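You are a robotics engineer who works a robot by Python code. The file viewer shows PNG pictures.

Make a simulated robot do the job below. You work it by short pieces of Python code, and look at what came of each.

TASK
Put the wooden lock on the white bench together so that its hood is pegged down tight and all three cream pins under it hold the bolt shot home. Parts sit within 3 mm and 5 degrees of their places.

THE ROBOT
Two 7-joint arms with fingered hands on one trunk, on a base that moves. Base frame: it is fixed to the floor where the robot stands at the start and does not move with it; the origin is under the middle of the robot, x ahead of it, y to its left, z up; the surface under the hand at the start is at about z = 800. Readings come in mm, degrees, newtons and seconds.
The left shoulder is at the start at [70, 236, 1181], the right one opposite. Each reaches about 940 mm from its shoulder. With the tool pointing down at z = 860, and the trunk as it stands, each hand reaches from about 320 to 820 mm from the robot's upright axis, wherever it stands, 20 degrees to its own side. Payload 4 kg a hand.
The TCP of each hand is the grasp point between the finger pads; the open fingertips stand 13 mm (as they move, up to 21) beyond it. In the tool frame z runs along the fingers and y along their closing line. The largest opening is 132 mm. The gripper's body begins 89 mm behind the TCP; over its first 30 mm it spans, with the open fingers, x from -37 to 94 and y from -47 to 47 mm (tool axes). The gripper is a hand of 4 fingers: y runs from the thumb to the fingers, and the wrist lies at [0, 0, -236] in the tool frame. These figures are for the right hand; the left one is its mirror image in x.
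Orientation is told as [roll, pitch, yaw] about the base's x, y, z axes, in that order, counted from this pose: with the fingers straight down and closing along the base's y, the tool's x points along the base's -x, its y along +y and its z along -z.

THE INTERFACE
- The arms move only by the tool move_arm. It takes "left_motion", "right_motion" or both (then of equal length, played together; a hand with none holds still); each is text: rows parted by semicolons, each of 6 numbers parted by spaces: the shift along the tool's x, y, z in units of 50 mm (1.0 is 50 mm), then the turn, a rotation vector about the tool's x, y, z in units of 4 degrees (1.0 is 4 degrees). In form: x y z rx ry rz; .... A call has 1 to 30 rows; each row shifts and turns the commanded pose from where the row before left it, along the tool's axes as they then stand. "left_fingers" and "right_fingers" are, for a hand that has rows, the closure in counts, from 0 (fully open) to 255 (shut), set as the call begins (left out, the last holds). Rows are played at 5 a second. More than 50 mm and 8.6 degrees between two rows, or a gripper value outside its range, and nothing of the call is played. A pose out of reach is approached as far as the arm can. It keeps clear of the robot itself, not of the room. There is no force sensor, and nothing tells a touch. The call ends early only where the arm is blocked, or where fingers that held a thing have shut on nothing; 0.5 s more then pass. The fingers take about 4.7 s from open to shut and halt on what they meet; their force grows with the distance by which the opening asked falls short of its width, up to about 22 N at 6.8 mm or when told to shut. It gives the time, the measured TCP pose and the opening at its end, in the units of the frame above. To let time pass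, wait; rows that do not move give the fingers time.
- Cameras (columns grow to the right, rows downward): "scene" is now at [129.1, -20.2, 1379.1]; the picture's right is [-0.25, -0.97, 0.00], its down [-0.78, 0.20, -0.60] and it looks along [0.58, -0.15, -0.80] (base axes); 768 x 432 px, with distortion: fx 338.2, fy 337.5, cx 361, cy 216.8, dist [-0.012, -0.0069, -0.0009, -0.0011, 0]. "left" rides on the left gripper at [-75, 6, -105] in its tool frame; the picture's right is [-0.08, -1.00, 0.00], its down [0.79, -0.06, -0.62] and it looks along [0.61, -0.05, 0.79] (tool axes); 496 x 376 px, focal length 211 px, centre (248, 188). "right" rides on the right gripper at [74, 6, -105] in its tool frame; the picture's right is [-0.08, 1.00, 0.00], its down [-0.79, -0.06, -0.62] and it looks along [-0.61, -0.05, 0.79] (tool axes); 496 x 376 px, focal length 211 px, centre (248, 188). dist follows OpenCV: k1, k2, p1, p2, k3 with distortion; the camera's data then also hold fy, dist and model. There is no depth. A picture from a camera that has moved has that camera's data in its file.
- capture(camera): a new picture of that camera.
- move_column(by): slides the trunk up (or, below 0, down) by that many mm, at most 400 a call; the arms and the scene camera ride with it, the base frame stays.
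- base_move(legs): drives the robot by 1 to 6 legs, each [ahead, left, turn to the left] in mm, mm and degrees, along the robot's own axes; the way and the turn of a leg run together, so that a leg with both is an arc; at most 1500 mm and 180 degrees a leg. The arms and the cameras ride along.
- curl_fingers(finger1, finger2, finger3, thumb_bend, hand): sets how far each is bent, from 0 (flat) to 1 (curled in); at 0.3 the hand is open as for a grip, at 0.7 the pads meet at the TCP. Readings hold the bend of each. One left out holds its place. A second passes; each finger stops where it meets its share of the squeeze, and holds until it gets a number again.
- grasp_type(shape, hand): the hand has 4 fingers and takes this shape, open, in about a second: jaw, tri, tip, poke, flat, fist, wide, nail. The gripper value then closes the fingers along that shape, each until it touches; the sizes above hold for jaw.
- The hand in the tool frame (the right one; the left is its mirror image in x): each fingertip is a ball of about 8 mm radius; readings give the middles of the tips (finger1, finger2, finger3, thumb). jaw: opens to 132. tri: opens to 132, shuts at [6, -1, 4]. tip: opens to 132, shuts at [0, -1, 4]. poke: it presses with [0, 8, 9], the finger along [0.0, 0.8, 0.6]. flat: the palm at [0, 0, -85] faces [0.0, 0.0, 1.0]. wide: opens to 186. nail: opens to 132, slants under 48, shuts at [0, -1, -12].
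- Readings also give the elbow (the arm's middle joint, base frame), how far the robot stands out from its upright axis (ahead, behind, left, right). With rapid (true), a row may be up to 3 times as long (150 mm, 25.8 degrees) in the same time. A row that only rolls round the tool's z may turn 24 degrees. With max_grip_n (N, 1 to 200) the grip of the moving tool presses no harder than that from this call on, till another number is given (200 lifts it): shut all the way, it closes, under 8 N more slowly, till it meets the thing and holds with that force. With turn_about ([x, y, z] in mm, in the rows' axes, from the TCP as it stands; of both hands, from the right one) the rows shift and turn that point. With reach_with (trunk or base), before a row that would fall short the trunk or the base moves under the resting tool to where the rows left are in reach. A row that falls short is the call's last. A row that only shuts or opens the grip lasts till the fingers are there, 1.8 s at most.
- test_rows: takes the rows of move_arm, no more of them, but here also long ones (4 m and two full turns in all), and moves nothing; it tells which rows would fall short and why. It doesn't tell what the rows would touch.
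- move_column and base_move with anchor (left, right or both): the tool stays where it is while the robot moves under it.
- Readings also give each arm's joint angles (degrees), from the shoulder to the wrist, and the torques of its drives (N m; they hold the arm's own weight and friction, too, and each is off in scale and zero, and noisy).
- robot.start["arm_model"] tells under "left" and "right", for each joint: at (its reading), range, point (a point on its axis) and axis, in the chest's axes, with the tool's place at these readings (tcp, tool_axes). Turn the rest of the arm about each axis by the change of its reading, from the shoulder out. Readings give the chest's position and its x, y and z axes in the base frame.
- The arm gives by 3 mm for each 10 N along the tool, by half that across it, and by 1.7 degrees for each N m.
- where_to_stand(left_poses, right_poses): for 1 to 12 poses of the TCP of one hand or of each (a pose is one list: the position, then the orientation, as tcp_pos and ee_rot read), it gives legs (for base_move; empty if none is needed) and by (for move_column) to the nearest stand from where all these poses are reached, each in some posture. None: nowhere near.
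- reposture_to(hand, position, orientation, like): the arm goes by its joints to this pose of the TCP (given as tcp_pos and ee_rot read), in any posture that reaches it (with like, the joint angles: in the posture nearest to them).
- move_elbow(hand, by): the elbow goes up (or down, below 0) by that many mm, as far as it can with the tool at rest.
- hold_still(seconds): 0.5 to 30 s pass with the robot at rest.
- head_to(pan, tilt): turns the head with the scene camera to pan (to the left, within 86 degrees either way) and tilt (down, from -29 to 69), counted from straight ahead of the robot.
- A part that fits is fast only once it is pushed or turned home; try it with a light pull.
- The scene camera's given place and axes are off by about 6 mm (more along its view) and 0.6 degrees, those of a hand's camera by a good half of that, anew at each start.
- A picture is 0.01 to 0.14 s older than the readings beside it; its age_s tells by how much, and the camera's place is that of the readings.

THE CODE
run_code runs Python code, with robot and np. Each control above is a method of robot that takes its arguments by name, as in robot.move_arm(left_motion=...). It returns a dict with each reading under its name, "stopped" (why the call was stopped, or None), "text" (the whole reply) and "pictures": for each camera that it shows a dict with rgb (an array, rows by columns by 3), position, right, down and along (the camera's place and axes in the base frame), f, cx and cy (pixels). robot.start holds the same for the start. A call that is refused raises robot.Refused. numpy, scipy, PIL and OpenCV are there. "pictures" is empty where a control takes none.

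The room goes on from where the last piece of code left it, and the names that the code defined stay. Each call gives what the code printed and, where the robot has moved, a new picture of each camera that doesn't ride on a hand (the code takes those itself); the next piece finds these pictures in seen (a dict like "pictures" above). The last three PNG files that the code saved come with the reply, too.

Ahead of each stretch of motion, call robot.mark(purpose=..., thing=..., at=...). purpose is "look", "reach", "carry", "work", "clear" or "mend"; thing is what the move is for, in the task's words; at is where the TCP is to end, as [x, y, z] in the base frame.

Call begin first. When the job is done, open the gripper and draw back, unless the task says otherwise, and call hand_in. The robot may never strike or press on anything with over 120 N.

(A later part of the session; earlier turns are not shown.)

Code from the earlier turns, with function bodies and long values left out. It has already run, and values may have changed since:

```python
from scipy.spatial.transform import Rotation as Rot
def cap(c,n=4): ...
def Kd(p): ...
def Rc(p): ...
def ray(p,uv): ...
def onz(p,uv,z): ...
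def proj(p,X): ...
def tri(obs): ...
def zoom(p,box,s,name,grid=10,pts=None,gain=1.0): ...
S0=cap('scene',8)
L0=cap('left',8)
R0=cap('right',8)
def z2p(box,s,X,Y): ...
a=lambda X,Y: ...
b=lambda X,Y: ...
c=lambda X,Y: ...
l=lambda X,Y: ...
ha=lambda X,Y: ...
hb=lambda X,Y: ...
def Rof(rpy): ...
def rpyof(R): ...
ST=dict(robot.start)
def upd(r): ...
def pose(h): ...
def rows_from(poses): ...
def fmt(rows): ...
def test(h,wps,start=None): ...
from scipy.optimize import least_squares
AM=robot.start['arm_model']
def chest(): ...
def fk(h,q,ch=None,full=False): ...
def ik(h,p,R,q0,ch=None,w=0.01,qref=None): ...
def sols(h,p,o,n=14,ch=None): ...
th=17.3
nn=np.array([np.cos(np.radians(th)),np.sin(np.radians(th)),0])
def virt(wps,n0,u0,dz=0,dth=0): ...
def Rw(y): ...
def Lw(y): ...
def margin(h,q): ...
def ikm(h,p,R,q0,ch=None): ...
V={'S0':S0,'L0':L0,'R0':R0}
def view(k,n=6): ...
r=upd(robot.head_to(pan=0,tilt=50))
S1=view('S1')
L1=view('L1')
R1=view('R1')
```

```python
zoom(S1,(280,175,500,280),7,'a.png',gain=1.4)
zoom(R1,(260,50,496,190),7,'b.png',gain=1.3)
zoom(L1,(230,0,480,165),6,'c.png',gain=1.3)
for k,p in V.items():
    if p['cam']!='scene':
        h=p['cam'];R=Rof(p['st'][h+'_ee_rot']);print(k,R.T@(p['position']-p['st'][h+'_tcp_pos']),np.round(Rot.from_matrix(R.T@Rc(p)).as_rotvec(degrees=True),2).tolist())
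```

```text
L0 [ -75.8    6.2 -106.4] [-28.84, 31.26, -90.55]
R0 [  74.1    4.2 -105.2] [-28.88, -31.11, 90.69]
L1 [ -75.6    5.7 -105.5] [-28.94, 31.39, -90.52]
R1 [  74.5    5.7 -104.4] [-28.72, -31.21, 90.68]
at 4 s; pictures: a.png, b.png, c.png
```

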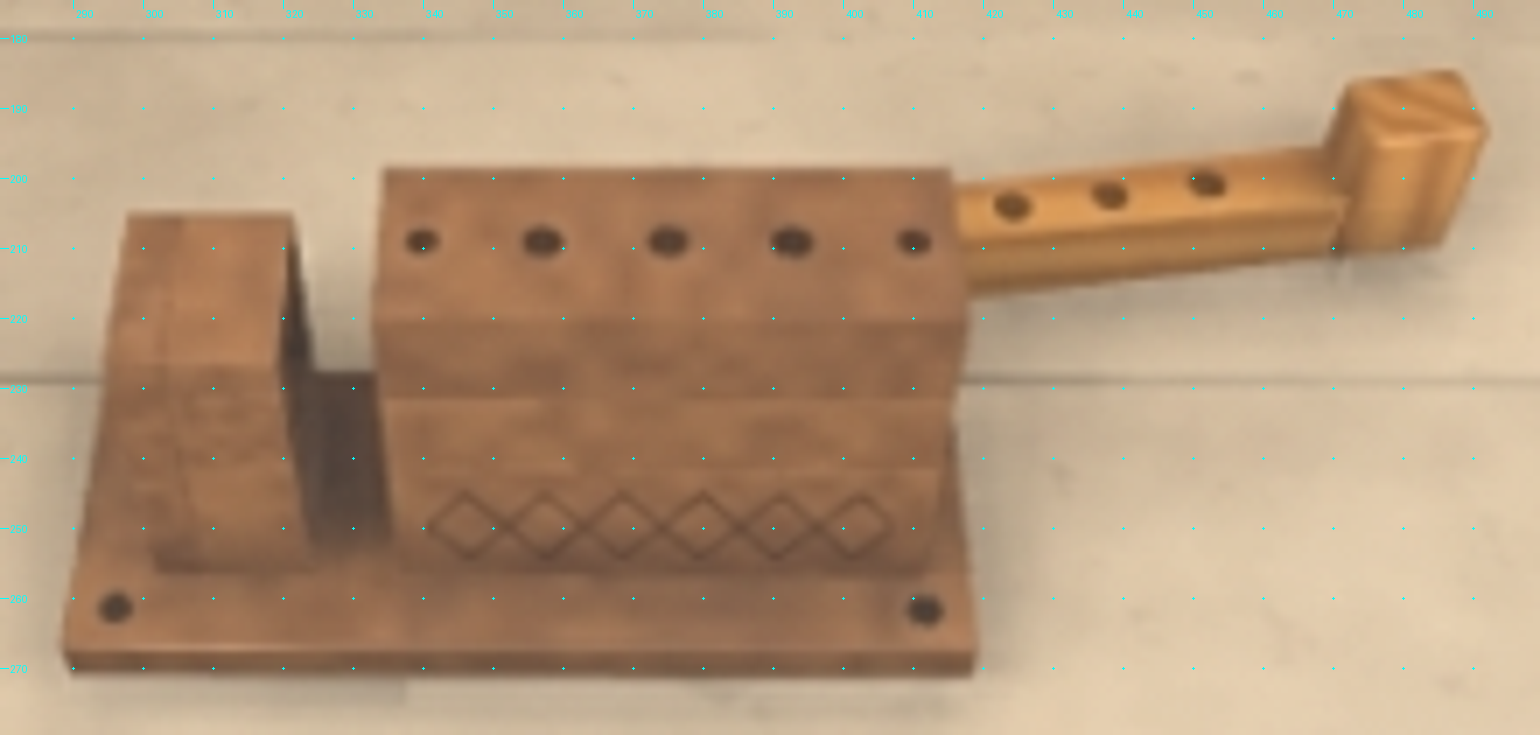

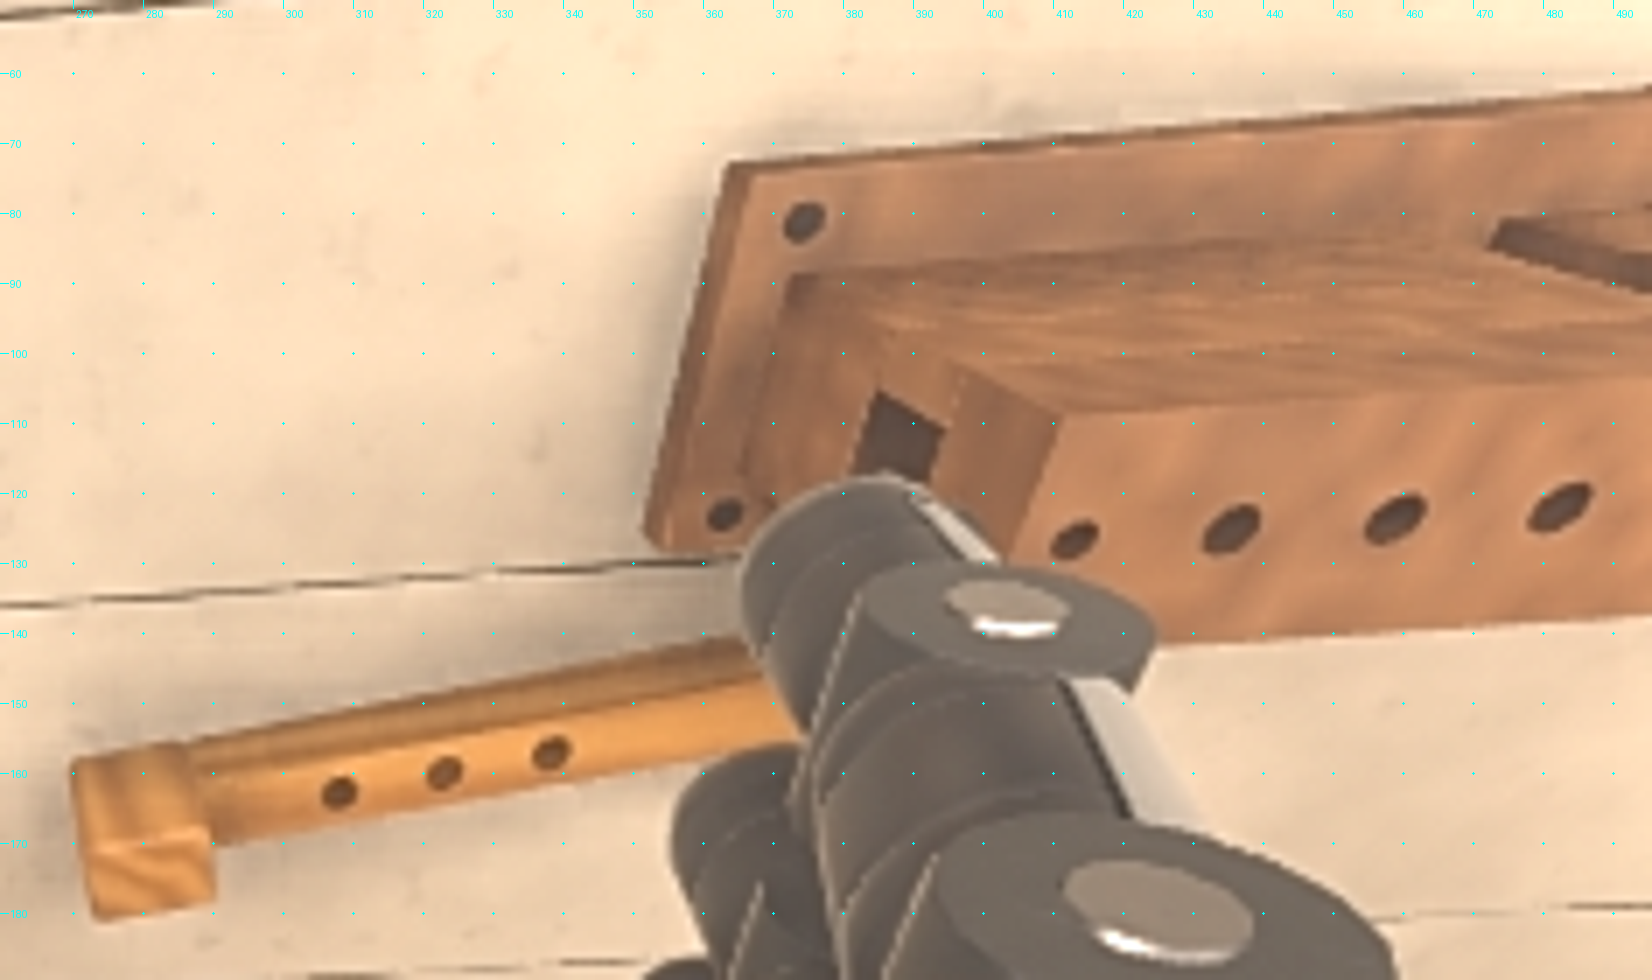

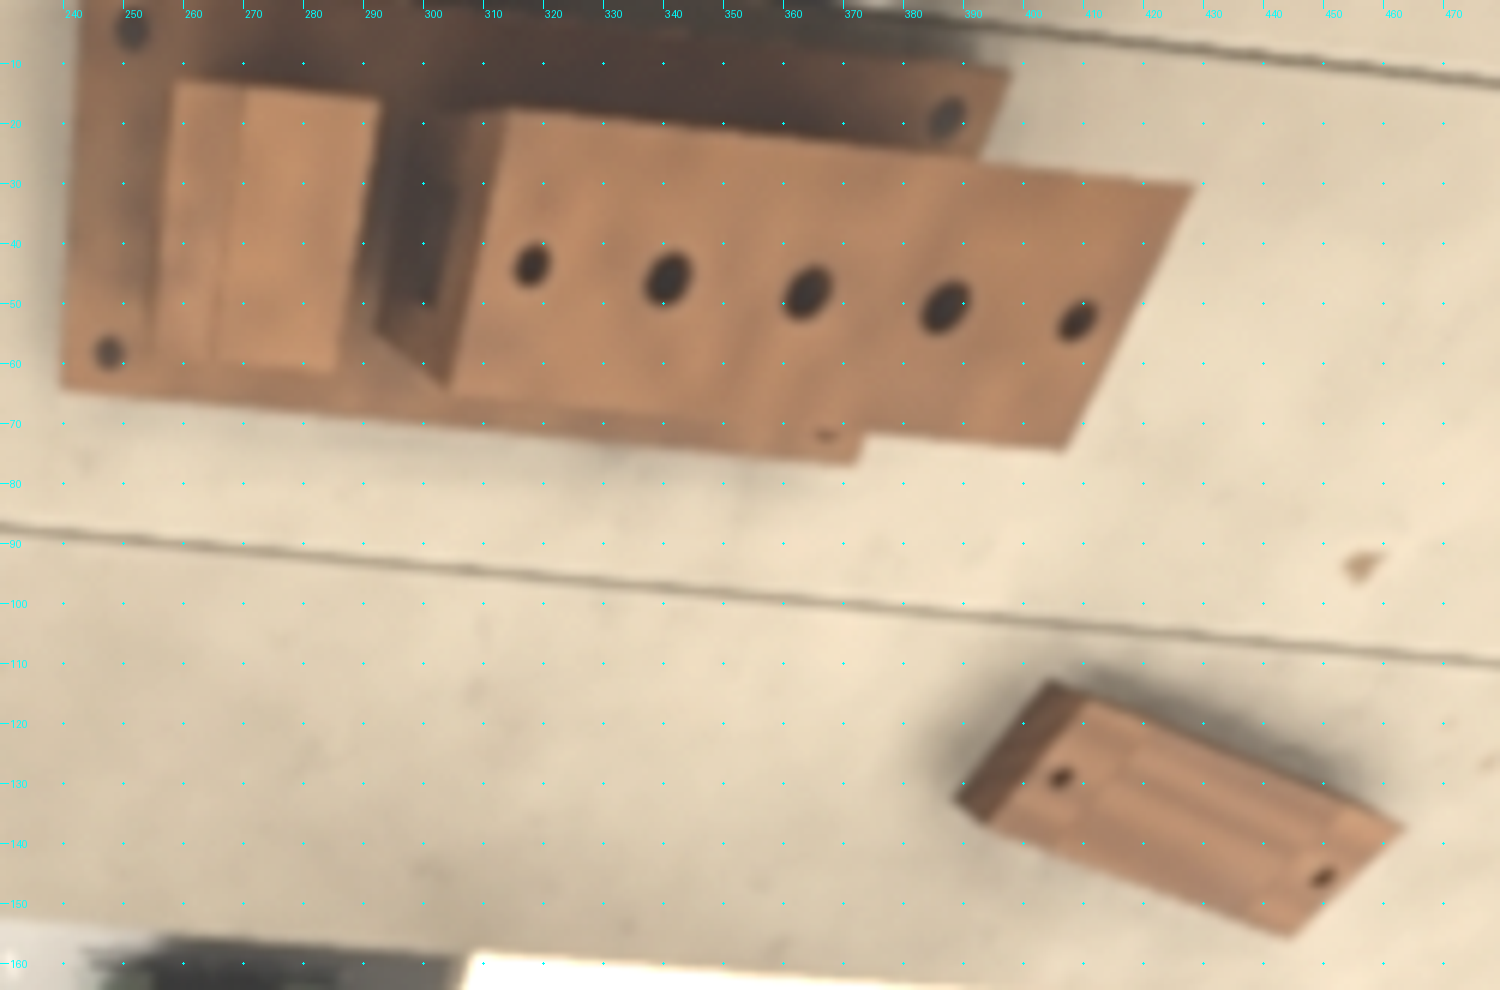

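```python
from scipy.special import erf
def blob(p,uv,r,dark=True,ch=None,ret=False):
    im=p['rgb'].astype(float); g=im[...,0] if ch is None else ch(im)
    u,v=uv;R_=int(np.ceil(r*1.3+2.2))
    ys,xs=np.mgrid[int(round(v))-R_:int(round(v))+R_+1,int(round(u))-R_:int(round(u))+R_+1]
    m=(np.hypot(xs-u,ys-v)<=R_)&(xs>=0)&(ys>=0)&(xs<g.shape[1])&(ys<g.shape[0]);xs=xs[m];ys=ys[m];I=g[ys,xs]
    def f(t):
        dx=xs-t[0];dy=ys-t[1];c_,s_=np.cos(t[4]),np.sin(t[4])
        X=c_*dx+s_*dy;Y=-s_*dx+c_*dy
        q=np.sqrt((X/t[2])**2+(Y/t[3])**2+1e-9);gq=np.sqrt((X/t[2]**2)**2+(Y/t[3]**2)**2+1e-12)/q
        w=.5*(1+erf((q-1)/gq/t[5]))
        return t[6]*(1-w)+w*(t[7]+t[8]*dx+t[9]*dy)-I
    s=least_squares(f,[u,v,r*1.05,r*.9,0,1,I.min() if dark else I.max(),np.percentile(I,75 if dark else 25),0,0],loss='soft_l1',f_scale=6)
    return s.x if ret else s.x[:2]
OBS=[]
def add(v,n,uv,s=0.6): 
    global OBS
    OBS=[o for o in OBS if not(o[0]==v and o[1]==n)]+[(v,n,np.array(uv,float),s)]
def addb(v,n,uv,r,s=0.2):
    c_=blob(V[v],uv,r)
    if np.linalg.norm(c_-uv)>max(2,.6*r): print('blob far',v,n,uv,c_)
    add(v,n,c_,s)
def Rz(d): 
    c_,s_=np.cos(np.radians(d)),np.sin(np.radians(d)); return np.array([[c_,-s_,0],[s_,c_,0],[0,0,1]])
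PAR=dict(lock=[597,-125,930,17.3],ld=[32,62,74,26],scr=[36,-72,152,-118],keep=[98,138,-16],chn=[12,-35,-62],table=[800],
  hood=[527,-421,826,3.3],hd=[74,26],bolt=[755,-228,824,24.5],bd=[10,-74,-102,14,28,120],
  prack=[428,143,825,17.3],pr=[45,67,20,42,48,34],grack=[553,181,825,17.3],gr=[25,46,20,32],spot=[590,-370],
  c_scene=[0]*6,c_left=[0]*6,c_right=[0]*6,stand0=[0,0,0])
PAR={k:np.array(v,float) for k,v in PAR.items()}
PRI={k:(v.copy(),np.full(len(v),30.)) for k,v in PAR.items()}
PRI['c_scene']=(np.zeros(6),np.array([4,4,7,.45,.45,.45]))
for k in('c_left','c_right'):PRI[k]=(np.zeros(6),np.array([2.3,2.3,4,.27,.27,.27]))
PRI['stand0']=(np.zeros(3),np.array([3,3,.3]));PRI['table']=(np.array([800.]),np.array([6.]))
def fr(f,l): return f[:3]+Rz(f[3])@np.array(l,float)
sg={'N':-1,'F':1,'L':1,'R':-1,'M':0}
def PT(n,P=None):
    P=P or PAR
    if n in P and n.startswith('x_'): return P[n]
    k,_,s=n.partition('_'); sp,pg,Lh,Wh=P['ld']
    if k=='h': return fr(P['lock'],[0,[pg,sp,0,-sp,-pg][int(s)-1],0])
    if k=='top': return fr(P['lock'],[sg[s[0]]*Wh,sg[s[1]]*Lh,0])
    if k=='scr': q=P['scr']; return fr(P['lock'],[sg[s[0]]*q[0],q[2] if s[1]=='L' else q[1],q[3]])
    if k=='keep': q=P['keep']; return fr(P['lock'],[sg[s[0]]*Wh,q[1] if s[1]=='L' else q[0],q[2]])
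    if k=='chn': q=P['chn']; return fr(P['lock'],[sg[s[0]]*q[0],-Lh,q[1] if s[1]=='t' else q[2]])
    if k=='hh': return fr(P['hood'],[0,sg[s]*pg,0])
    if k=='hood': q=P['hd']; return fr(P['hood'],[sg[s[0]]*q[1],sg[s[1]]*q[0],0 if s[2]=='t' else P['table'][0]-P['hood'][2]])
    if k=='b': return fr(P['bolt'],[0,[pg,sp,0,-sp,-pg][int(s)-1],0])
    if k=='knob': q=P['bd']; return fr(P['bolt'],[sg[s[0]]*q[3],q[1] if s[1]=='L' else q[2],q[4] if s[2]=='t' else P['table'][0]-P['bolt'][2]])
    if k=='tip': q=P['bd']; return fr(P['bolt'],[sg[s[0]]*q[0],q[5],0])
    if k=='pin': q=P['pr']; return fr(P['prack'],[0,sg[s]*q[0],q[3+'LMR'.index(s)]])
    if k=='prack': q=P['pr']; return fr(P['prack'],[sg[s[0]]*q[2],sg[s[1]]*q[1],0 if s[2]=='t' else P['table'][0]-P['prack'][2]])
    if k=='peg': q=P['gr']; return fr(P['grack'],[0,sg[s]*q[0],q[3]])
    if k=='grack': q=P['gr']; return fr(P['grack'],[sg[s[0]]*q[2],sg[s[1]]*q[1],0 if s[2]=='t' else P['table'][0]-P['grack'][2]])
    if k=='spot': return np.r_[P['spot'],P['table']]
    raise KeyError(n)
def cor(v,P=None):
    P=P or PAR; p=V[v] if isinstance(v,str) else v
    if '_R' not in p: p['_R']=Rc(p)
    c_=P['c_'+p['cam']].copy()
    if isinstance(v,str) and 'v_'+v in P: c_=c_+P['v_'+v]
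    R=p['_R']; pos=p['position']+R@c_[:3]; R=R@Rot.from_rotvec(c_[3:],degrees=True).as_matrix()
    if p['stand']==0:
        s=P['stand0']; pos=Rz(s[2])@pos+[s[0],s[1],0]; R=Rz(s[2])@R
    q=dict(p); q.update(position=pos,right=R[:,0],down=R[:,1],along=R[:,2]); q.pop('_R'); return q
def BA(verbose=True):
    vs=sorted({o[0] for o in OBS})
    for v in vs:
        if 'v_'+v not in PAR: PAR['v_'+v]=np.zeros(6)
        PRI['v_'+v]=(np.zeros(6),VS)
    ks=list(PAR); idx=np.cumsum([0]+[len(PAR[k]) for k in ks])
    un=lambda x:{k:x[idx[i]:idx[i+1]] for i,k in enumerate(ks)}
    byv={v:[o for o in OBS if o[0]==v] for v in vs}; names={o[1] for o in OBS}
    def f(x):
        P=un(x); X={n:PT(n,P) for n in names}; r=[]
        for v in vs:
            os_=byv[v]; e=(proj(cor(v,P),[X[o[1]] for o in os_])-[o[2] for o in os_])/np.array([[o[3]] for o in os_]); e=e.ravel(); r.append(e/(1+(e/3)**2)**.25)
        for g in EXTRA: r.append(np.atleast_1d(g(P)))
        for k in ks: r.append((P[k]-PRI[k][0])/PRI[k][1])
        return np.concatenate(r)
    s=least_squares(f,np.concatenate([PAR[k] for k in ks]),x_scale='jac',max_nfev=25)
    PAR.update(un(s.x)); sd=un(np.sqrt(np.diag(np.linalg.inv(s.jac.T@s.jac))))
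    print('cost',round(s.cost,1),'n',len(OBS))
    if verbose:
        for k in ks:
            if not k.startswith('v_') or verbose==2: print(k,np.round(PAR[k],2).tolist(),'+-',np.round(sd[k],1).tolist())
    for o in OBS:
        e=proj(cor(o[0]),PT(o[1]))[0]-o[2]
        if np.abs(e).max()>2.5*o[3]: print('  big',o[0],o[1],e)
EXTRA=[];VS=np.array([.4,.4,.4,.06,.06,.06])
s1=lambda X,Y:z2p((280,175),7,X,Y); r1=lambda X,Y:z2p((260,50),7,X,Y); l1=lambda X,Y:z2p((230,0),6,X,Y); r1f=lambda X,Y:z2p((0,0),3,X,Y); l1f=lambda X,Y:z2p((0,0),2,X,Y); s1f=lambda X,Y:z2p((100,80),3,X,Y)
for v,f_,r_,d in [('S0',a,2.3,dict(h_1=(427,471),h_2=(528,429),h_3=(629,386),h_4=(727,346),h_5=(819,306),scr_NR=(901,642),scr_NL=(241,957),scr_FL=(135,778),b_4=(898,234))),
 ('S0',ha,2,dict(hh_L=(247,380),hh_R=(852,222))),('R0',hb,2.3,dict(hh_L=(1004,358),hh_R=(246,458))),
 ('R0',b,2.3,dict(h_5=(555,676),h_4=(667,643),scr_NR=(401,403),scr_NL=(1151,148),b_4=(240,810),b_3=(311,782),b_2=(383,752))),
 ('L0',l,2.8,dict(scr_NL=(1088,368))),
 ('S1',s1,2.4,dict(h_1=(422,241),h_2=(542,242),h_3=(668,242),h_4=(792,242),h_5=(913,242),scr_NL=(115,608),scr_NR=(925,610),b_2=(1012,206),b_3=(1109,195),b_4=(1207,184))),
 ('S1',s1f,2.5,dict(hh_L=(1173,689),hh_R=(1397,737))),
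 ('R1',r1,3,dict(h_5=(1075,539),h_4=(1231,529),h_3=(1395,519),h_2=(1560,507),scr_NR=(804,222),scr_FR=(724,515),b_4=(339,793),b_3=(444,773),b_2=(551,752))),
 ('R1',r1f,3.5,dict(hh_L=(920,38))),
 ('L1',l1,3.5,dict(h_1=(532,266),h_2=(668,279),h_3=(807,293),h_4=(945,307),h_5=(1077,321),scr_NL=(109,353),scr_FR=(947,118),scr_FL=(132,32))),('L1',l1,2,dict(hh_L=(1061,778),hh_R=(1323,878)))]:
    for n,xy in d.items(): addb(v,n,f_(*xy),r_)
for v,f_,d in [('S0',a,dict(top_FR=(804,243),top_NR=(905,345),top_FL=(346,431),keep_FR=(270,513),keep_FL=(123,576),knob_FRt=(1042,67),knob_FLt=(968,108),knob_NRt=(1092,100),knob_NRb=(1073,224))),
 ('R0',b,dict(top_FR=(528,749),keep_NL=(1362,317),keep_NR=(1164,376),keep_FR=(1141,535),keep_FL=(1324,486),knob_FRt=(92,940),knob_FLt=(165,908),knob_NRb=(60,814))),
 ('S0',ha,dict(hood_NLt=(256,506),hood_NRt=(987,305),hood_FRt=(829,114),hood_FLt=(122,295),hood_NLb=(226,588),hood_NRb=(930,402),spot=(281,60))),
 ('R0',hb,dict(hood_NLt=(1055,180),hood_NRt=(118,308),hood_FRt=(237,613),hood_FLt=(1100,505),hood_NLb=(1063,135),hood_NRb=(176,260))),
 ('S0',c,dict(pin_L=(198,765),pin_M=(426,633),pin_R=(683,553),peg_L=(146,235),peg_R=(381,133),prack_FRt=(793,515),prack_FLt=(147,828),prack_NRb=(892,717),prack_NLb=(257,1046),grack_FLt=(88,300),grack_FRt=(497,121),grack_NRb=(594,308),grack_NLb=(186,496))),
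 ('L0',l,dict(pin_L=(277,868),pin_M=(461,833),pin_R=(652,773),peg_L=(179,152),peg_R=(428,80),prack_NRt=(742,793),prack_FLt=(197,748),grack_NLt=(140,294),grack_NRt=(562,176),grack_FLt=(73,66))),
 ('S1',s1,dict(top_FL=(384,168),top_FR=(950,169),top_NR=(970,322),top_NL=(372,320),keep_FL=(128,213),keep_FR=(292,213),keep_NR=(279,366),knob_FLt=(1347,81),knob_FRt=(1459,69),knob_NRt=(1489,128),knob_NRb=(1443,244))),
 ('S1',s1f,dict(spot=(1263,600))),('R1',r1f,dict(spot=(759,213),hood_FRt=(636,47),hood_FLt=(926,109))),
 ('R1',r1,dict(top_NR=(1063,415),chn_Nb=(877,390),chn_Nt=(946,430),knob_FRt=(94,922),knob_FLt=(217,898),knob_NRb=(70,760),knob_NLt=(209,826))),
 ('L1',l1,dict(top_FL=(511,107),top_FR=(1196,184),top_NR=(1066,453),top_NL=(449,392),keep_FL=(175,80),keep_FR=(381,100),keep_NR=(335,374),hood_FRt=(1408,828),hood_NRt=(1291,940),hood_FLb=(1050,678),hood_NLb=(951,800),spot=(1361,566))),
 ('L1',l1f,dict(pin_L=(267,171),pin_M=(315,177),pin_R=(371,179)))]:
    for n,xy in d.items(): add(v,n,f_(*xy),0.5)
import time;t=time.time();BA(2);print(time.time()-t)
zoom(S1,(165,205,265,305),10,'a.png',gain=1.4)
zoom(S1,(470,270,590,355),10,'b.png',gain=1.4)
```

```text
cost 35.6 n 143
lock [598.9, -121.42, 934.21, 16.73] +- [1.8, 1.6, 2.3, 0.2]
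ld [32.07, 63.1, 74.87, 25.8] +- [0.2, 0.3, 0.5, 0.2]
scr [37.94, -75.19, 154.65, -116.37] +- [0.2, 0.5, 0.9, 0.7]
keep [100.08, 144.77, -18.55] +- [0.6, 0.9, 0.5]
chn [12.22, -34.53, -64.2] +- [0.6, 1.3, 1.5]
table [799.49] +- [2.8]
hood [526.03, -422.36, 825.73, 2.96] +- [1.9, 2.0, 2.7, 0.2]
hd [74.78, 25.82] +- [0.5, 0.3]
bolt [747.76, -229.6, 828.85, 25.35] +- [2.3, 1.7, 2.8, 0.3]
bd [10.0, -76.36, -114.09, 13.19, 25.97, 120.0] +- [30.0, 0.7, 0.8, 0.4, 0.8, 30.0]
prack [423.52, 149.57, 826.06, 16.72] +- [1.9, 2.4, 3.0, 0.3]
pr [45.13, 66.61, 19.65, 43.1, 50.21, 36.5] +- [0.5, 0.5, 0.6, 1.8, 1.8, 1.9]
grack [547.3, 186.43, 827.99, 16.92] +- [2.0, 2.6, 3.0, 0.4]
gr [24.76, 46.41, 19.11, 33.56] +- [0.4, 0.4, 0.4, 1.5]
spot [617.6, -418.18] +- [2.0, 2.1]
c_scene [-2.3, -1.8, -11.67, -0.25, -0.36, 0.04] +- [1.9, 1.9, 2.6, 0.1, 0.1, 0.1]
c_left [0.97, 0.19, 3.29, 0.09, -0.16, -0.22] +- [1.8, 1.8, 2.1, 0.1, 0.1, 0.1]
c_right [0.12, -0.43, 1.67, 0.08, -0.3, -0.14] +- [1.9, 1.8, 2.0, 0.1, 0.1, 0.1]
stand0 [-0.38, 1.19, -0.02] +- [0.9, 1.2, 0.1]
v_L0 [0.16, 0.01, 0.08, -0.01, 0.01, 0.03] +- [0.4, 0.4, 0.4, 0.1, 0.1, 0.1]
v_L1 [-0.13, -0.0, -0.05, 0.02, -0.02, -0.04] +- [0.4, 0.4, 0.4, 0.1, 0.1, 0.1]
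v_R0 [0.12, -0.17, 0.32, 0.02, -0.01, -0.01] +- [0.4, 0.4, 0.4, 0.1, 0.1, 0.1]
v_R1 [-0.12, 0.16, -0.3, -0.02, -0.01, 0.0] +- [0.4, 0.4, 0.4, 0.1, 0.1, 0.1]
v_S0 [-0.06, -0.05, -0.15, 0.02, 0.0, -0.02] +- [0.4, 0.4, 0.4, 0.0, 0.1, 0.1]
v_S1 [0.04, 0.03, 0.12, -0.02, -0.01, 0.02] +- [0.4, 0.4, 0.4, 0.0, 0.1, 0.1]
0.9684679508209229
at 4 s; pictures: a.png, b.png
```

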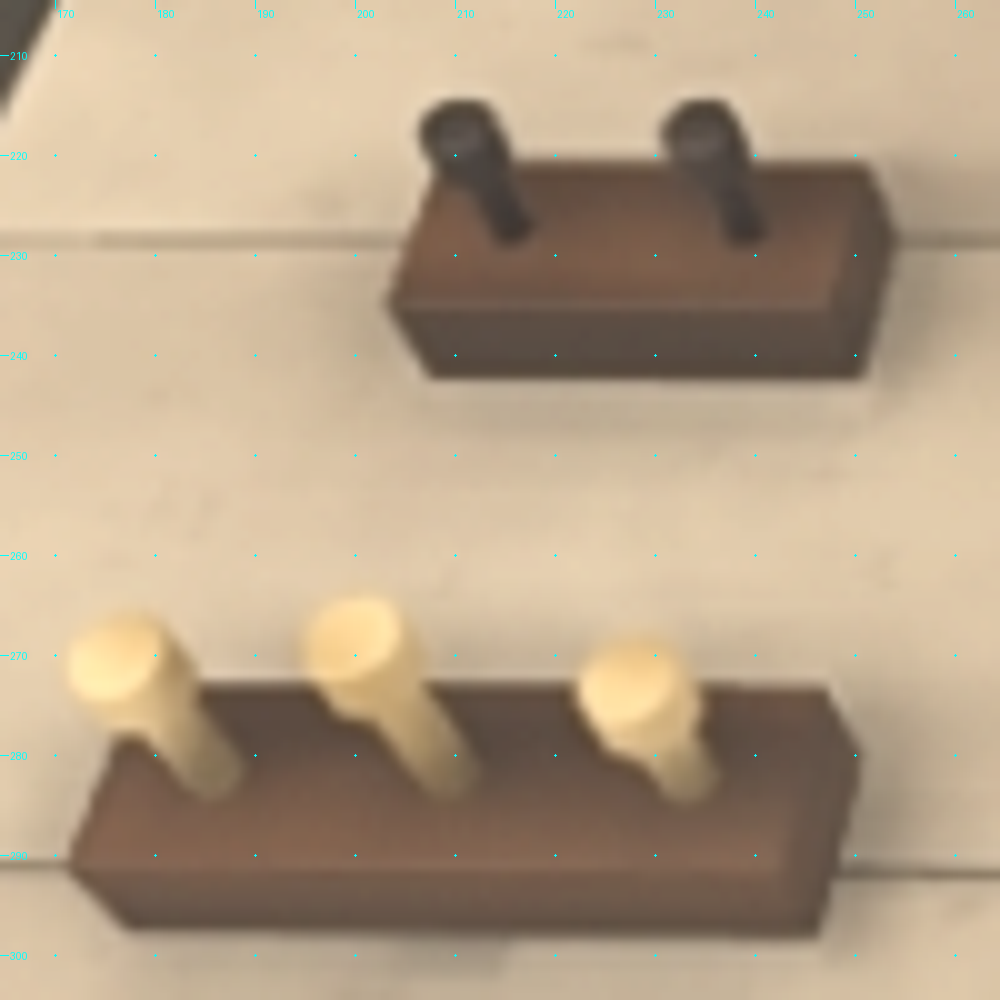

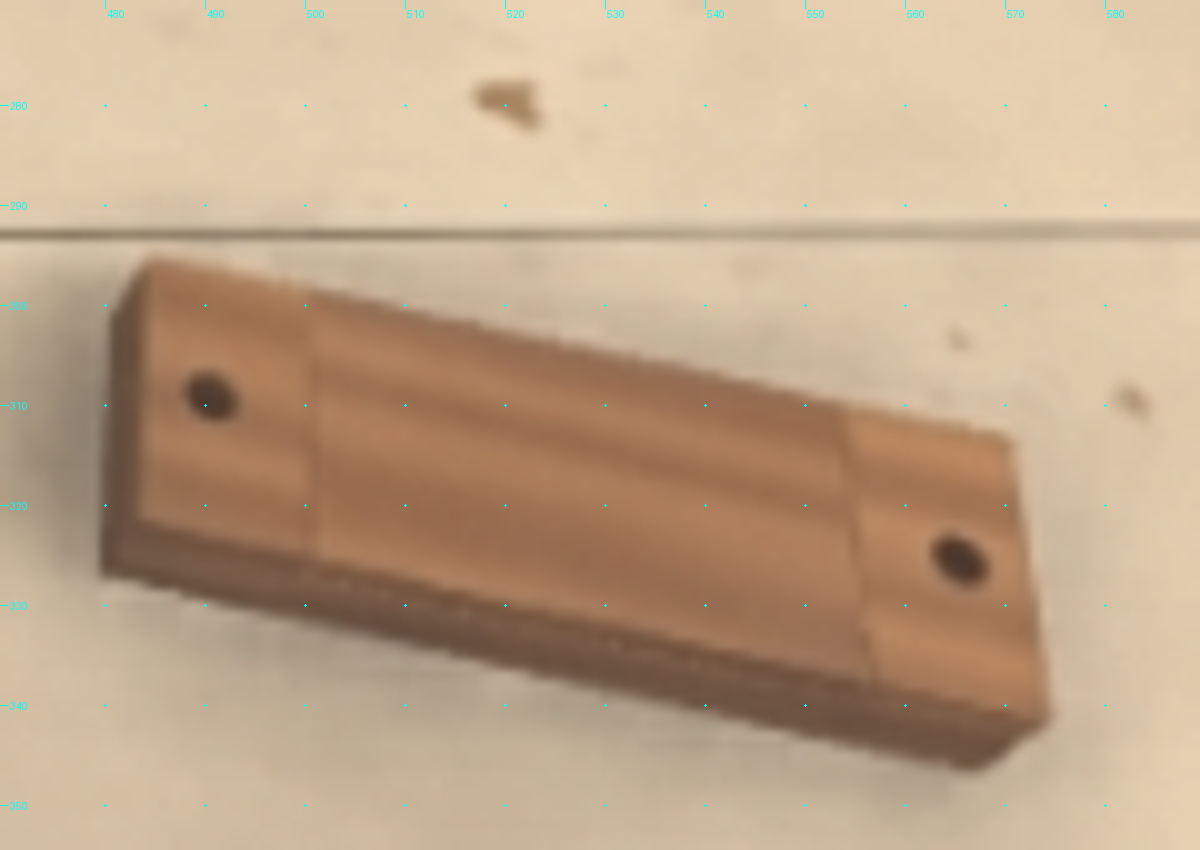

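```python
sa=lambda X,Y:z2p((165,205),10,X,Y); sb=lambda X,Y:z2p((470,270),10,X,Y)
for v,f_,d in [('S1',sa,dict(pin_L=(113,662),pin_M=(354,638),pin_R=(627,685),peg_L=(456,127),peg_R=(698,127),prack_FRt=(826,687),prack_NRb=(818,938),prack_NLb=(130,931),prack_NLt=(66,866),grack_FRt=(866,162),grack_NRb=(862,380),grack_NLb=(432,380),grack_NLt=(384,305))),
   ('S1',sb,dict(hood_FLt=(150,255),hood_FRt=(1012,436),hood_NRt=(1055,720),hood_NRb=(977,773),hood_NLb=(100,577)))]:
    for n,xy in d.items(): add(v,n,f_(*xy),0.5)
BA(0); print(PAR['pr'],PAR['gr'])
tp=fr(PAR['bolt'],[0,10,0]); tp[2]=990; to=[0,0,90+PAR['bolt'][3]]
q1,e=ikm('right',tp,Rof(to),np.array([127.8,20.9,-130.4,86.9,-67.1,36.2,-36.3])); print(tp,q1,e)
q0=np.array(ST['right_joint angles'])
for s in np.linspace(0,1,11):
    p_,R_,pts=fk('right',q0+s*(q1-q0),None,True); print(p_,rpyof(R_),pts[3])
```

```text
cost 38.2 n 161
[45.2 66.5 19.5 42.7 49.9 35.8] [24.8 46.5 19.2 34.3]
[ 743.4 -220.5  990. ] [ 122.5   13.2 -131.3   73.   -67.7   39.5  -42.3] 0.17556450302713567
[ 623.7 -422.7 1128.7] [ 0.1 -0.1 17. ] [ 386.8 -613.  1452.8]
[ 644.2 -516.3 1138.9] [11.3 -6.3  9.4] [ 341.8 -695.9 1413.6]
[ 649.4 -574.9 1106.4] [24.  -9.9  5.2] [ 316.6 -756.2 1346.1]
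[ 655.8 -580.2 1048. ] [ 36.4 -12.3   5.7] [ 320.2 -787.2 1266. ]
[ 666.7 -531.3  989.2] [ 46.5 -15.5  11.1] [ 353.2 -786.9 1192.3]
[ 674.7 -444.6  948.1] [ 52.4 -20.4  21.4] [ 408.1 -757.5 1142.1]
[ 672.2 -346.4  927.9] [ 51.9 -26.4  36.6] [ 471.2 -705.2 1126.5]
[ 662.2 -263.5  920.5] [ 43.2 -30.8  57.1] [ 526.6 -638.2 1147.9]
[ 660.7 -213.6  919.9] [ 28.  -29.1  80.9] [ 560.3 -565.1 1200.5]
[ 686.5 -201.4  934.8] [ 12.2 -18.4 101.8] [ 563.1 -493.1 1272.4]
[ 743.4 -220.5  990. ] [ -0.   -0.  115.3] [ 532.1 -427.3 1348.8]
at 4 s; pictures: none, as the robot has not moved
```

```python
tp=fr(PAR['bolt'],[-10,10,0]); tp[2]=1080
q1,e=ikm('right',tp,Rof(to),q1); print(tp,q1,e)
low=1e9
for s in np.linspace(0,1,21):
    p_,R_,pts=fk('right',q0+s*(q1-q0),None,True)
    low=min(low,min((p_+R_@np.array([x,y,13]))[2] for x in(-40,40) for y in(-85,85)))
print('lowest',low)
if low>925 and e<1:
    robot.mark(purpose='reach',thing='bolt',at=tp.tolist())
    try:
        r=upd(robot.reposture_to(hand='right',position=tp.tolist(),orientation=[float(x) for x in to],like=q1.tolist())); print(r['text'])
        R2=view('R2',12); zoom(R2,(0,0,496,376),3,'a.png',grid=0)
    except robot.Refused as ex: print(ex)
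```

```text
[ 734.4 -224.8 1080. ] [ 132.4    9.8 -135.9   70.6  -71.    50.9  -46.3] 0.39342730867185377
lowest 885.3319545370709
at 4 s; pictures: none, as the robot has not moved
```

```python
def clear(p_,R_):
    pts=np.array([p_+R_@np.array([x,y,z]) for x in(-40,0,40) for y in(-85,0,85) for z in(13,-60)]+[p_+R_@np.array([94,y,-90]) for y in(-30,30)])
    l_=(pts-PAR['lock'][:3])@Rz(PAR['lock'][3])
    d=np.maximum(np.abs(l_-[0,35,-67])-[26,110,67],0)
    return np.linalg.norm(d,axis=1).min(),pts[:,2].min()
for tp in [fr(PAR['bolt'],[-10,10,251]),fr(PAR['bolt'],[-10,10,300]),fr(PAR['bolt'],[-30,-25,270]),fr(PAR['bolt'],[-60,-70,280])]:
    q1,e=ikm('right',tp,Rof(to),q1); print(tp,q1,e)
    C=np.array([clear(*fk('right',q0+s*(q1-q0))) for s in np.linspace(0,1,21)]); print(C.min(0))
    for s in np.linspace(0.3,1,8): print('    ',fk('right',q0+s*(q1-q0))[0])
```

```text
[ 734.4 -224.8 1079.7] [ 132.4    9.8 -135.9   70.6  -71.    50.9  -46.3] 0.391031466996511
[ 40.2 885.3]
     [ 650.6 -571.4 1060.7]
     [ 662.7 -516.1 1010.8]
     [ 670.8 -425.3  981.6]
     [ 666.7 -327.4  972.9]
     [ 655.5 -248.7  974.5]
     [ 655.1 -205.1  981.7]
     [ 682.5 -199.5 1007.7]
     [ 734.2 -224.8 1079.6]
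[ 734.4 -224.8 1128.7] [ 136.2    5.4 -140.7   64.7  -74.1   59.3  -52.2] 0.9813747000451039
[ 56.3 892.6]
     [ 648.7 -569.6 1061. ]
     [ 661.1 -509.8 1012.9]
     [ 668.6 -415.7  987.6]
     [ 663.5 -317.5  983.2]
     [ 652.7 -241.7  988.8]
     [ 655.4 -202.2 1002.1]
     [ 685.9 -199.7 1039.3]
     [ 734.  -224.8 1128.4]
[ 731.3 -265.  1098.7] [ 136.2   14.4 -137.2   74.6  -72.6   50.9  -49.3] 0.43010026635215365
[ 65.8 899.3]
     [ 644.5 -573.6 1067.2]
     [ 655.7 -521.5 1020. ]
     [ 664.1 -435.6  992.7]
     [ 661.7 -343.3  985.3]
     [ 653.1 -270.   988. ]
     [ 655.2 -231.6  997. ]
     [ 682.7 -231.7 1025.3]
     [ 731.1 -264.9 1098.6]
[ 723.4 -318.5 1108.7] [ 140.3   21.4 -138.4   80.8  -74.6   48.9  -52.5] 0.45147487350255194
[ 94.2 911.9]
     [ 636.6 -578.5 1073.9]
     [ 646.1 -531.6 1028.7]
     [ 654.4 -452.5 1002.2]
     [ 654.1 -367.6  994.7]
     [ 648.9 -301.2  997.7]
     [ 653.2 -268.9 1007.9]
     [ 679.9 -275.8 1037.1]
     [ 723.3 -318.4 1108.5]
at 4 s; pictures: none, as the robot has not moved
```

```python
robot.mark(purpose='reach',thing='bolt',at=tp.tolist())
try:
    r=upd(robot.reposture_to(hand='right',position=tp.tolist(),orientation=[float(x) for x in to],like=q1.tolist())); print(r['text'])
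    R2=view('R2',12); zoom(R2,(0,0,496,376),3,'a.png',grid=0)
except robot.Refused as ex: print(ex)
```

```text
time_s: 10.8
left_tcp_pos: [498.5, 7.0, 1171.4]
left_ee_rot: [0.1, 0.1, 17.0]
left_finger_gap: 131.6
left_shape: jaw
left_bend: [0.3, 0.3, 0.3, 0.3]
left_fingertips: [[-23.5, 74.1, 5.6], [-0.5, 74.1, 5.0], [22.2, 74.4, 4.9], [-0.2, -75.7, 4.2]]
left_joint angles: [148.0, 23.4, -116.2, 100.1, -83.8, 51.0, -113.2]
left_joint torques: [16.67, -0.78, 5.13, -5.49, 0.01, -0.05, 0.03]
left_elbow: [235.5, 151.3, 1453.0]
right_tcp_pos: [723.6, -318.3, 1108.8]
right_ee_rot: [0.0, -0.1, 115.5]
right_finger_gap: 132.1
right_shape: jaw
right_bend: [0.3, 0.3, 0.3, 0.3]
right_fingertips: [[22.6, 74.2, 6.0], [-0.2, 73.3, 5.3], [-23.3, 74.1, 5.0], [-0.2, -75.6, 3.3]]
right_joint angles: [140.1, 22.2, -136.9, 81.0, -76.4, 48.1, -53.4]
right_joint torques: [19.0, -3.89, 4.78, -6.29, -0.01, 0.0, -0.1]
right_elbow: [474.1, -500.8, 1421.6]
trunk travel left (down, up): [-661.0, 279.0]
robot x, y, heading: [91.9, -256.4, 17.1]
stands out: [674.0, 288.0, 423.0, 431.0]
chest position: [94.7, -255.4, 1180.8]
chest axes: [[0.9562, 0.2926, -0.0034], [-0.2926, 0.9562, 0.0002], [0.0033, 0.0008, 1.0]]
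head pan, tilt: [0.0, 50.1]
at 11 s; pictures: scene, a.png
```

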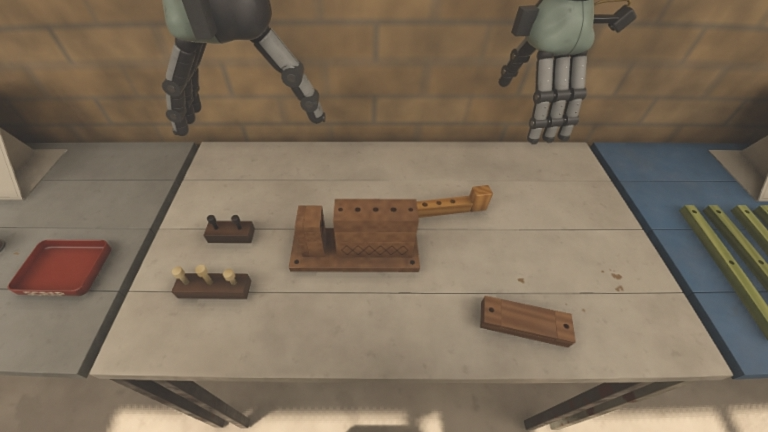

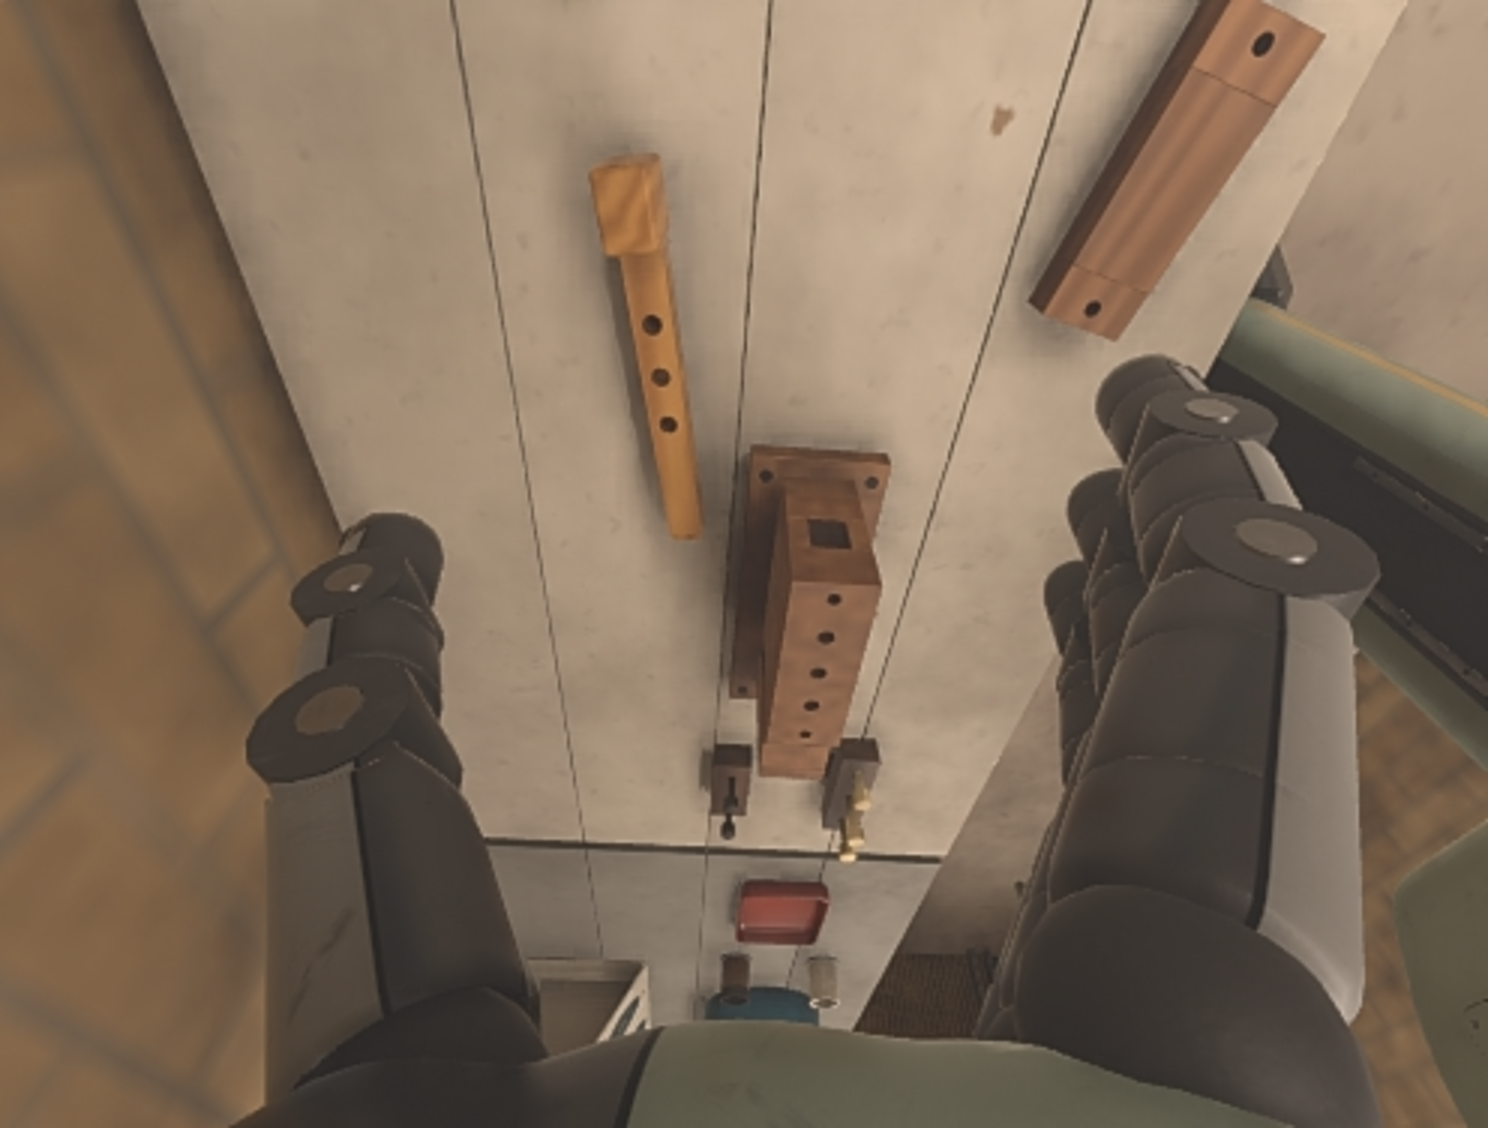

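```python
RAD=dict(h_1=4.4,h_5=4.4,h_2=5.4,h_3=5.4,h_4=5.4,b_2=5.6,b_3=5.6,b_4=5.6,hh_L=4.4,hh_R=4.4,scr_NL=4.5,scr_NR=4.5,scr_FL=4.5,scr_FR=4.5)
def auto(v,names,s=0.2):
    q=cor(v)
    for n in names:
        X=PT(n); uv=proj(q,X)[0]; e=proj(q,[X+[RAD[n],0,0],X+[0,RAD[n],0]])-uv
        addb(v,n,uv,np.sqrt(abs(np.linalg.det(e))),s)
H5=['h_1','h_2','h_3','h_4','h_5'];B3=['b_2','b_3','b_4']
auto('R2',H5+B3+['hh_L','hh_R','scr_NR','scr_FR'])
for n,xy in dict(tip_F=(672,539),tip_N=(700,538),spot=(1002,120),hood_NRt=(1326,35),hood_NLt=(1114,340),hood_FLb=(1029,301)).items(): add('R2',n,r1f(*xy),.6)
BA()
from scipy.interpolate import CubicSpline,PchipInterpolator
from scipy.spatial.transform import Slerp
def path(h,wps,v=38,w=7.0,n=None,start=None,blend=40):
    """rounded polyline through wps [(pos,R or None)], eased"""
    ps=[start or pose(h)]
    for p,R in wps: ps.append((np.array(p,float),ps[-1][1] if R is None else R))
    seg=[max(np.linalg.norm(b_[0]-a_[0]),np.degrees(Rot.from_matrix(a_[1].T@b_[1]).magnitude())*v/w,1e-3) for a_,b_ in zip(ps[:-1],ps[1:])]
    cs=np.r_[0,np.cumsum(seg)];L=cs[-1]
    X=np.array([np.r_[p,Rot.from_matrix(ps[0][1].T@R).as_rotvec()] for p,R in ps])
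    lin=lambda s:np.array([np.interp(s,cs,X[:,j]) for j in range(6)])
    def at(s):
        for i in range(1,len(cs)-1):
            d=min(blend,seg[i-1]*.5,seg[i]*.5)
            if abs(s-cs[i])<d:
                t=(s-cs[i]+d)/(2*d); return (1-t)**2*lin(cs[i]-d)+2*t*(1-t)*X[i]+t*t*lin(cs[i]+d)
        return lin(s)
    def prof(n): 
        k=np.arange(n); return np.minimum(np.minimum((k+.6)/2.6,(n-k-.5)/3),1)
    if n is None:
        n=1
        while prof(n).sum()*v<L: n+=1
    s=np.r_[0,np.cumsum(prof(n))]; s=s/s[-1]*L
    return rows_from([(at(x)[:3],ps[0][1]@Rot.from_rotvec(at(x)[3:]).as_matrix()) for x in s])
def show(h,r):
    print('t',r['time_s'],'stopped',r['stopped'],h,r[h+'_tcp_pos'],r[h+'_ee_rot'],'gap',r[h+'_finger_gap'],'tips',r[h+'_fingertips'],'\n   q',r[h+'_joint angles'],'tau',r[h+'_joint torques'],'chest',r['chest position'])
def play(h,rows,fingers=None,**kw):
    k={h+'_motion':fmt(rows)}; k.update(kw)
    if fingers is not None: k[h+'_fingers']=int(fingers)
    r=upd(robot.move_arm(**k)); show(h,r); return r
def go(h,wps,fingers=None,check=True,kw={},**pk):
    rows=path(h,wps,**pk)
    if check:
        t=robot.test_rows(**{h+'_motion':fmt(rows)})['text']
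        if 'every row is in reach' not in t: print(t); raise RuntimeError('short')
    return play(h,rows,fingers,**kw)
tp=fr(PAR['bolt'],[0,5,90]);Rb=Rof([0,0,90+PAR['bolt'][3]]);print(tp)
robot.mark(purpose='reach',thing='bolt',at=fr(PAR['bolt'],[0,-25,-6]).tolist())
go('right',[(tp,Rb)],fingers=145)
R3=view('R3',16); zoom(R3,(0,0,496,376),3,'a.png',grid=0)
uv=proj(cor('R3'),PT('b_3'))[0].astype(int); zoom(R3,(uv[0]-40,uv[1]-60,uv[0]+40,uv[1]+50),10,'b.png',grid=0,gain=1.8)
```

```text
blob far R2 hh_L [364.9 100.4] [363.8 102.5]
blob far R2 hh_R [422.  11.] [420.6  14.3]
cost 43.4 n 179
lock [597.49, -120.65, 935.27, 16.74] +- [0.7, 0.9, 2.2, 0.2]
ld [31.95, 62.85, 74.59, 25.71] +- [0.2, 0.3, 0.4, 0.2]
scr [37.79, -74.87, 154.08, -115.95] +- [0.2, 0.4, 0.7, 0.6]
keep [99.71, 144.23, -18.46] +- [0.5, 0.7, 0.5]
chn [12.2, -34.4, -63.93] +- [0.6, 1.3, 1.5]
table [801.05] +- [2.5]
hood [524.8, -420.39, 827.36, 2.93] +- [0.7, 0.8, 2.4, 0.2]
hd [74.44, 25.63] +- [0.4, 0.2]
bolt [745.73, -228.39, 830.35, 25.26] +- [0.8, 0.7, 2.5, 0.2]
bd [10.43, -76.05, -113.61, 13.11, 25.98, 123.2] +- [1.0, 0.7, 0.7, 0.4, 0.7, 1.3]
prack [422.79, 149.34, 827.81, 16.67] +- [1.6, 2.1, 2.5, 0.3]
pr [45.0, 66.28, 19.43, 42.55, 49.69, 35.73] +- [0.4, 0.4, 0.4, 1.3, 1.2, 1.3]
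grack [546.27, 186.04, 828.8, 16.94] +- [1.5, 2.3, 2.6, 0.4]
gr [24.69, 46.31, 19.14, 34.19] +- [0.4, 0.4, 0.3, 1.1]
spot [616.05, -416.45] +- [0.7, 0.8]
c_scene [-3.23, -1.58, -11.04, -0.25, -0.37, 0.04] +- [1.6, 1.7, 2.4, 0.1, 0.1, 0.1]
c_left [0.37, 0.8, 4.07, 0.07, -0.16, -0.21] +- [1.6, 1.4, 1.8, 0.1, 0.1, 0.1]
c_right [2.08, -1.2, 1.38, 0.07, -0.25, -0.16] +- [0.8, 1.3, 1.7, 0.1, 0.1, 0.1]
stand0 [-0.35, 0.77, -0.05] +- [0.9, 0.9, 0.1]
[ 743.6 -223.9  920.4]
t 13.0 stopped None right [744.1, -223.9, 921.4] [-0.1, 0.1, 114.9] gap 52.6 tips [[23.1, 33.6, 4.9], [0.8, 32.8, 4.6], [-23.3, 33.0, 5.5], [-0.1, -35.8, 2.8]] 
   q [115.6, 16.1, -128.9, 75.9, -65.2, 30.9, -39.8] tau [21.82, -1.95, 5.84, -4.63, 0.1, -0.17, -0.01] chest [95.1, -255.1, 1181.1]
at 13 s; pictures: scene, a.png, b.png
```

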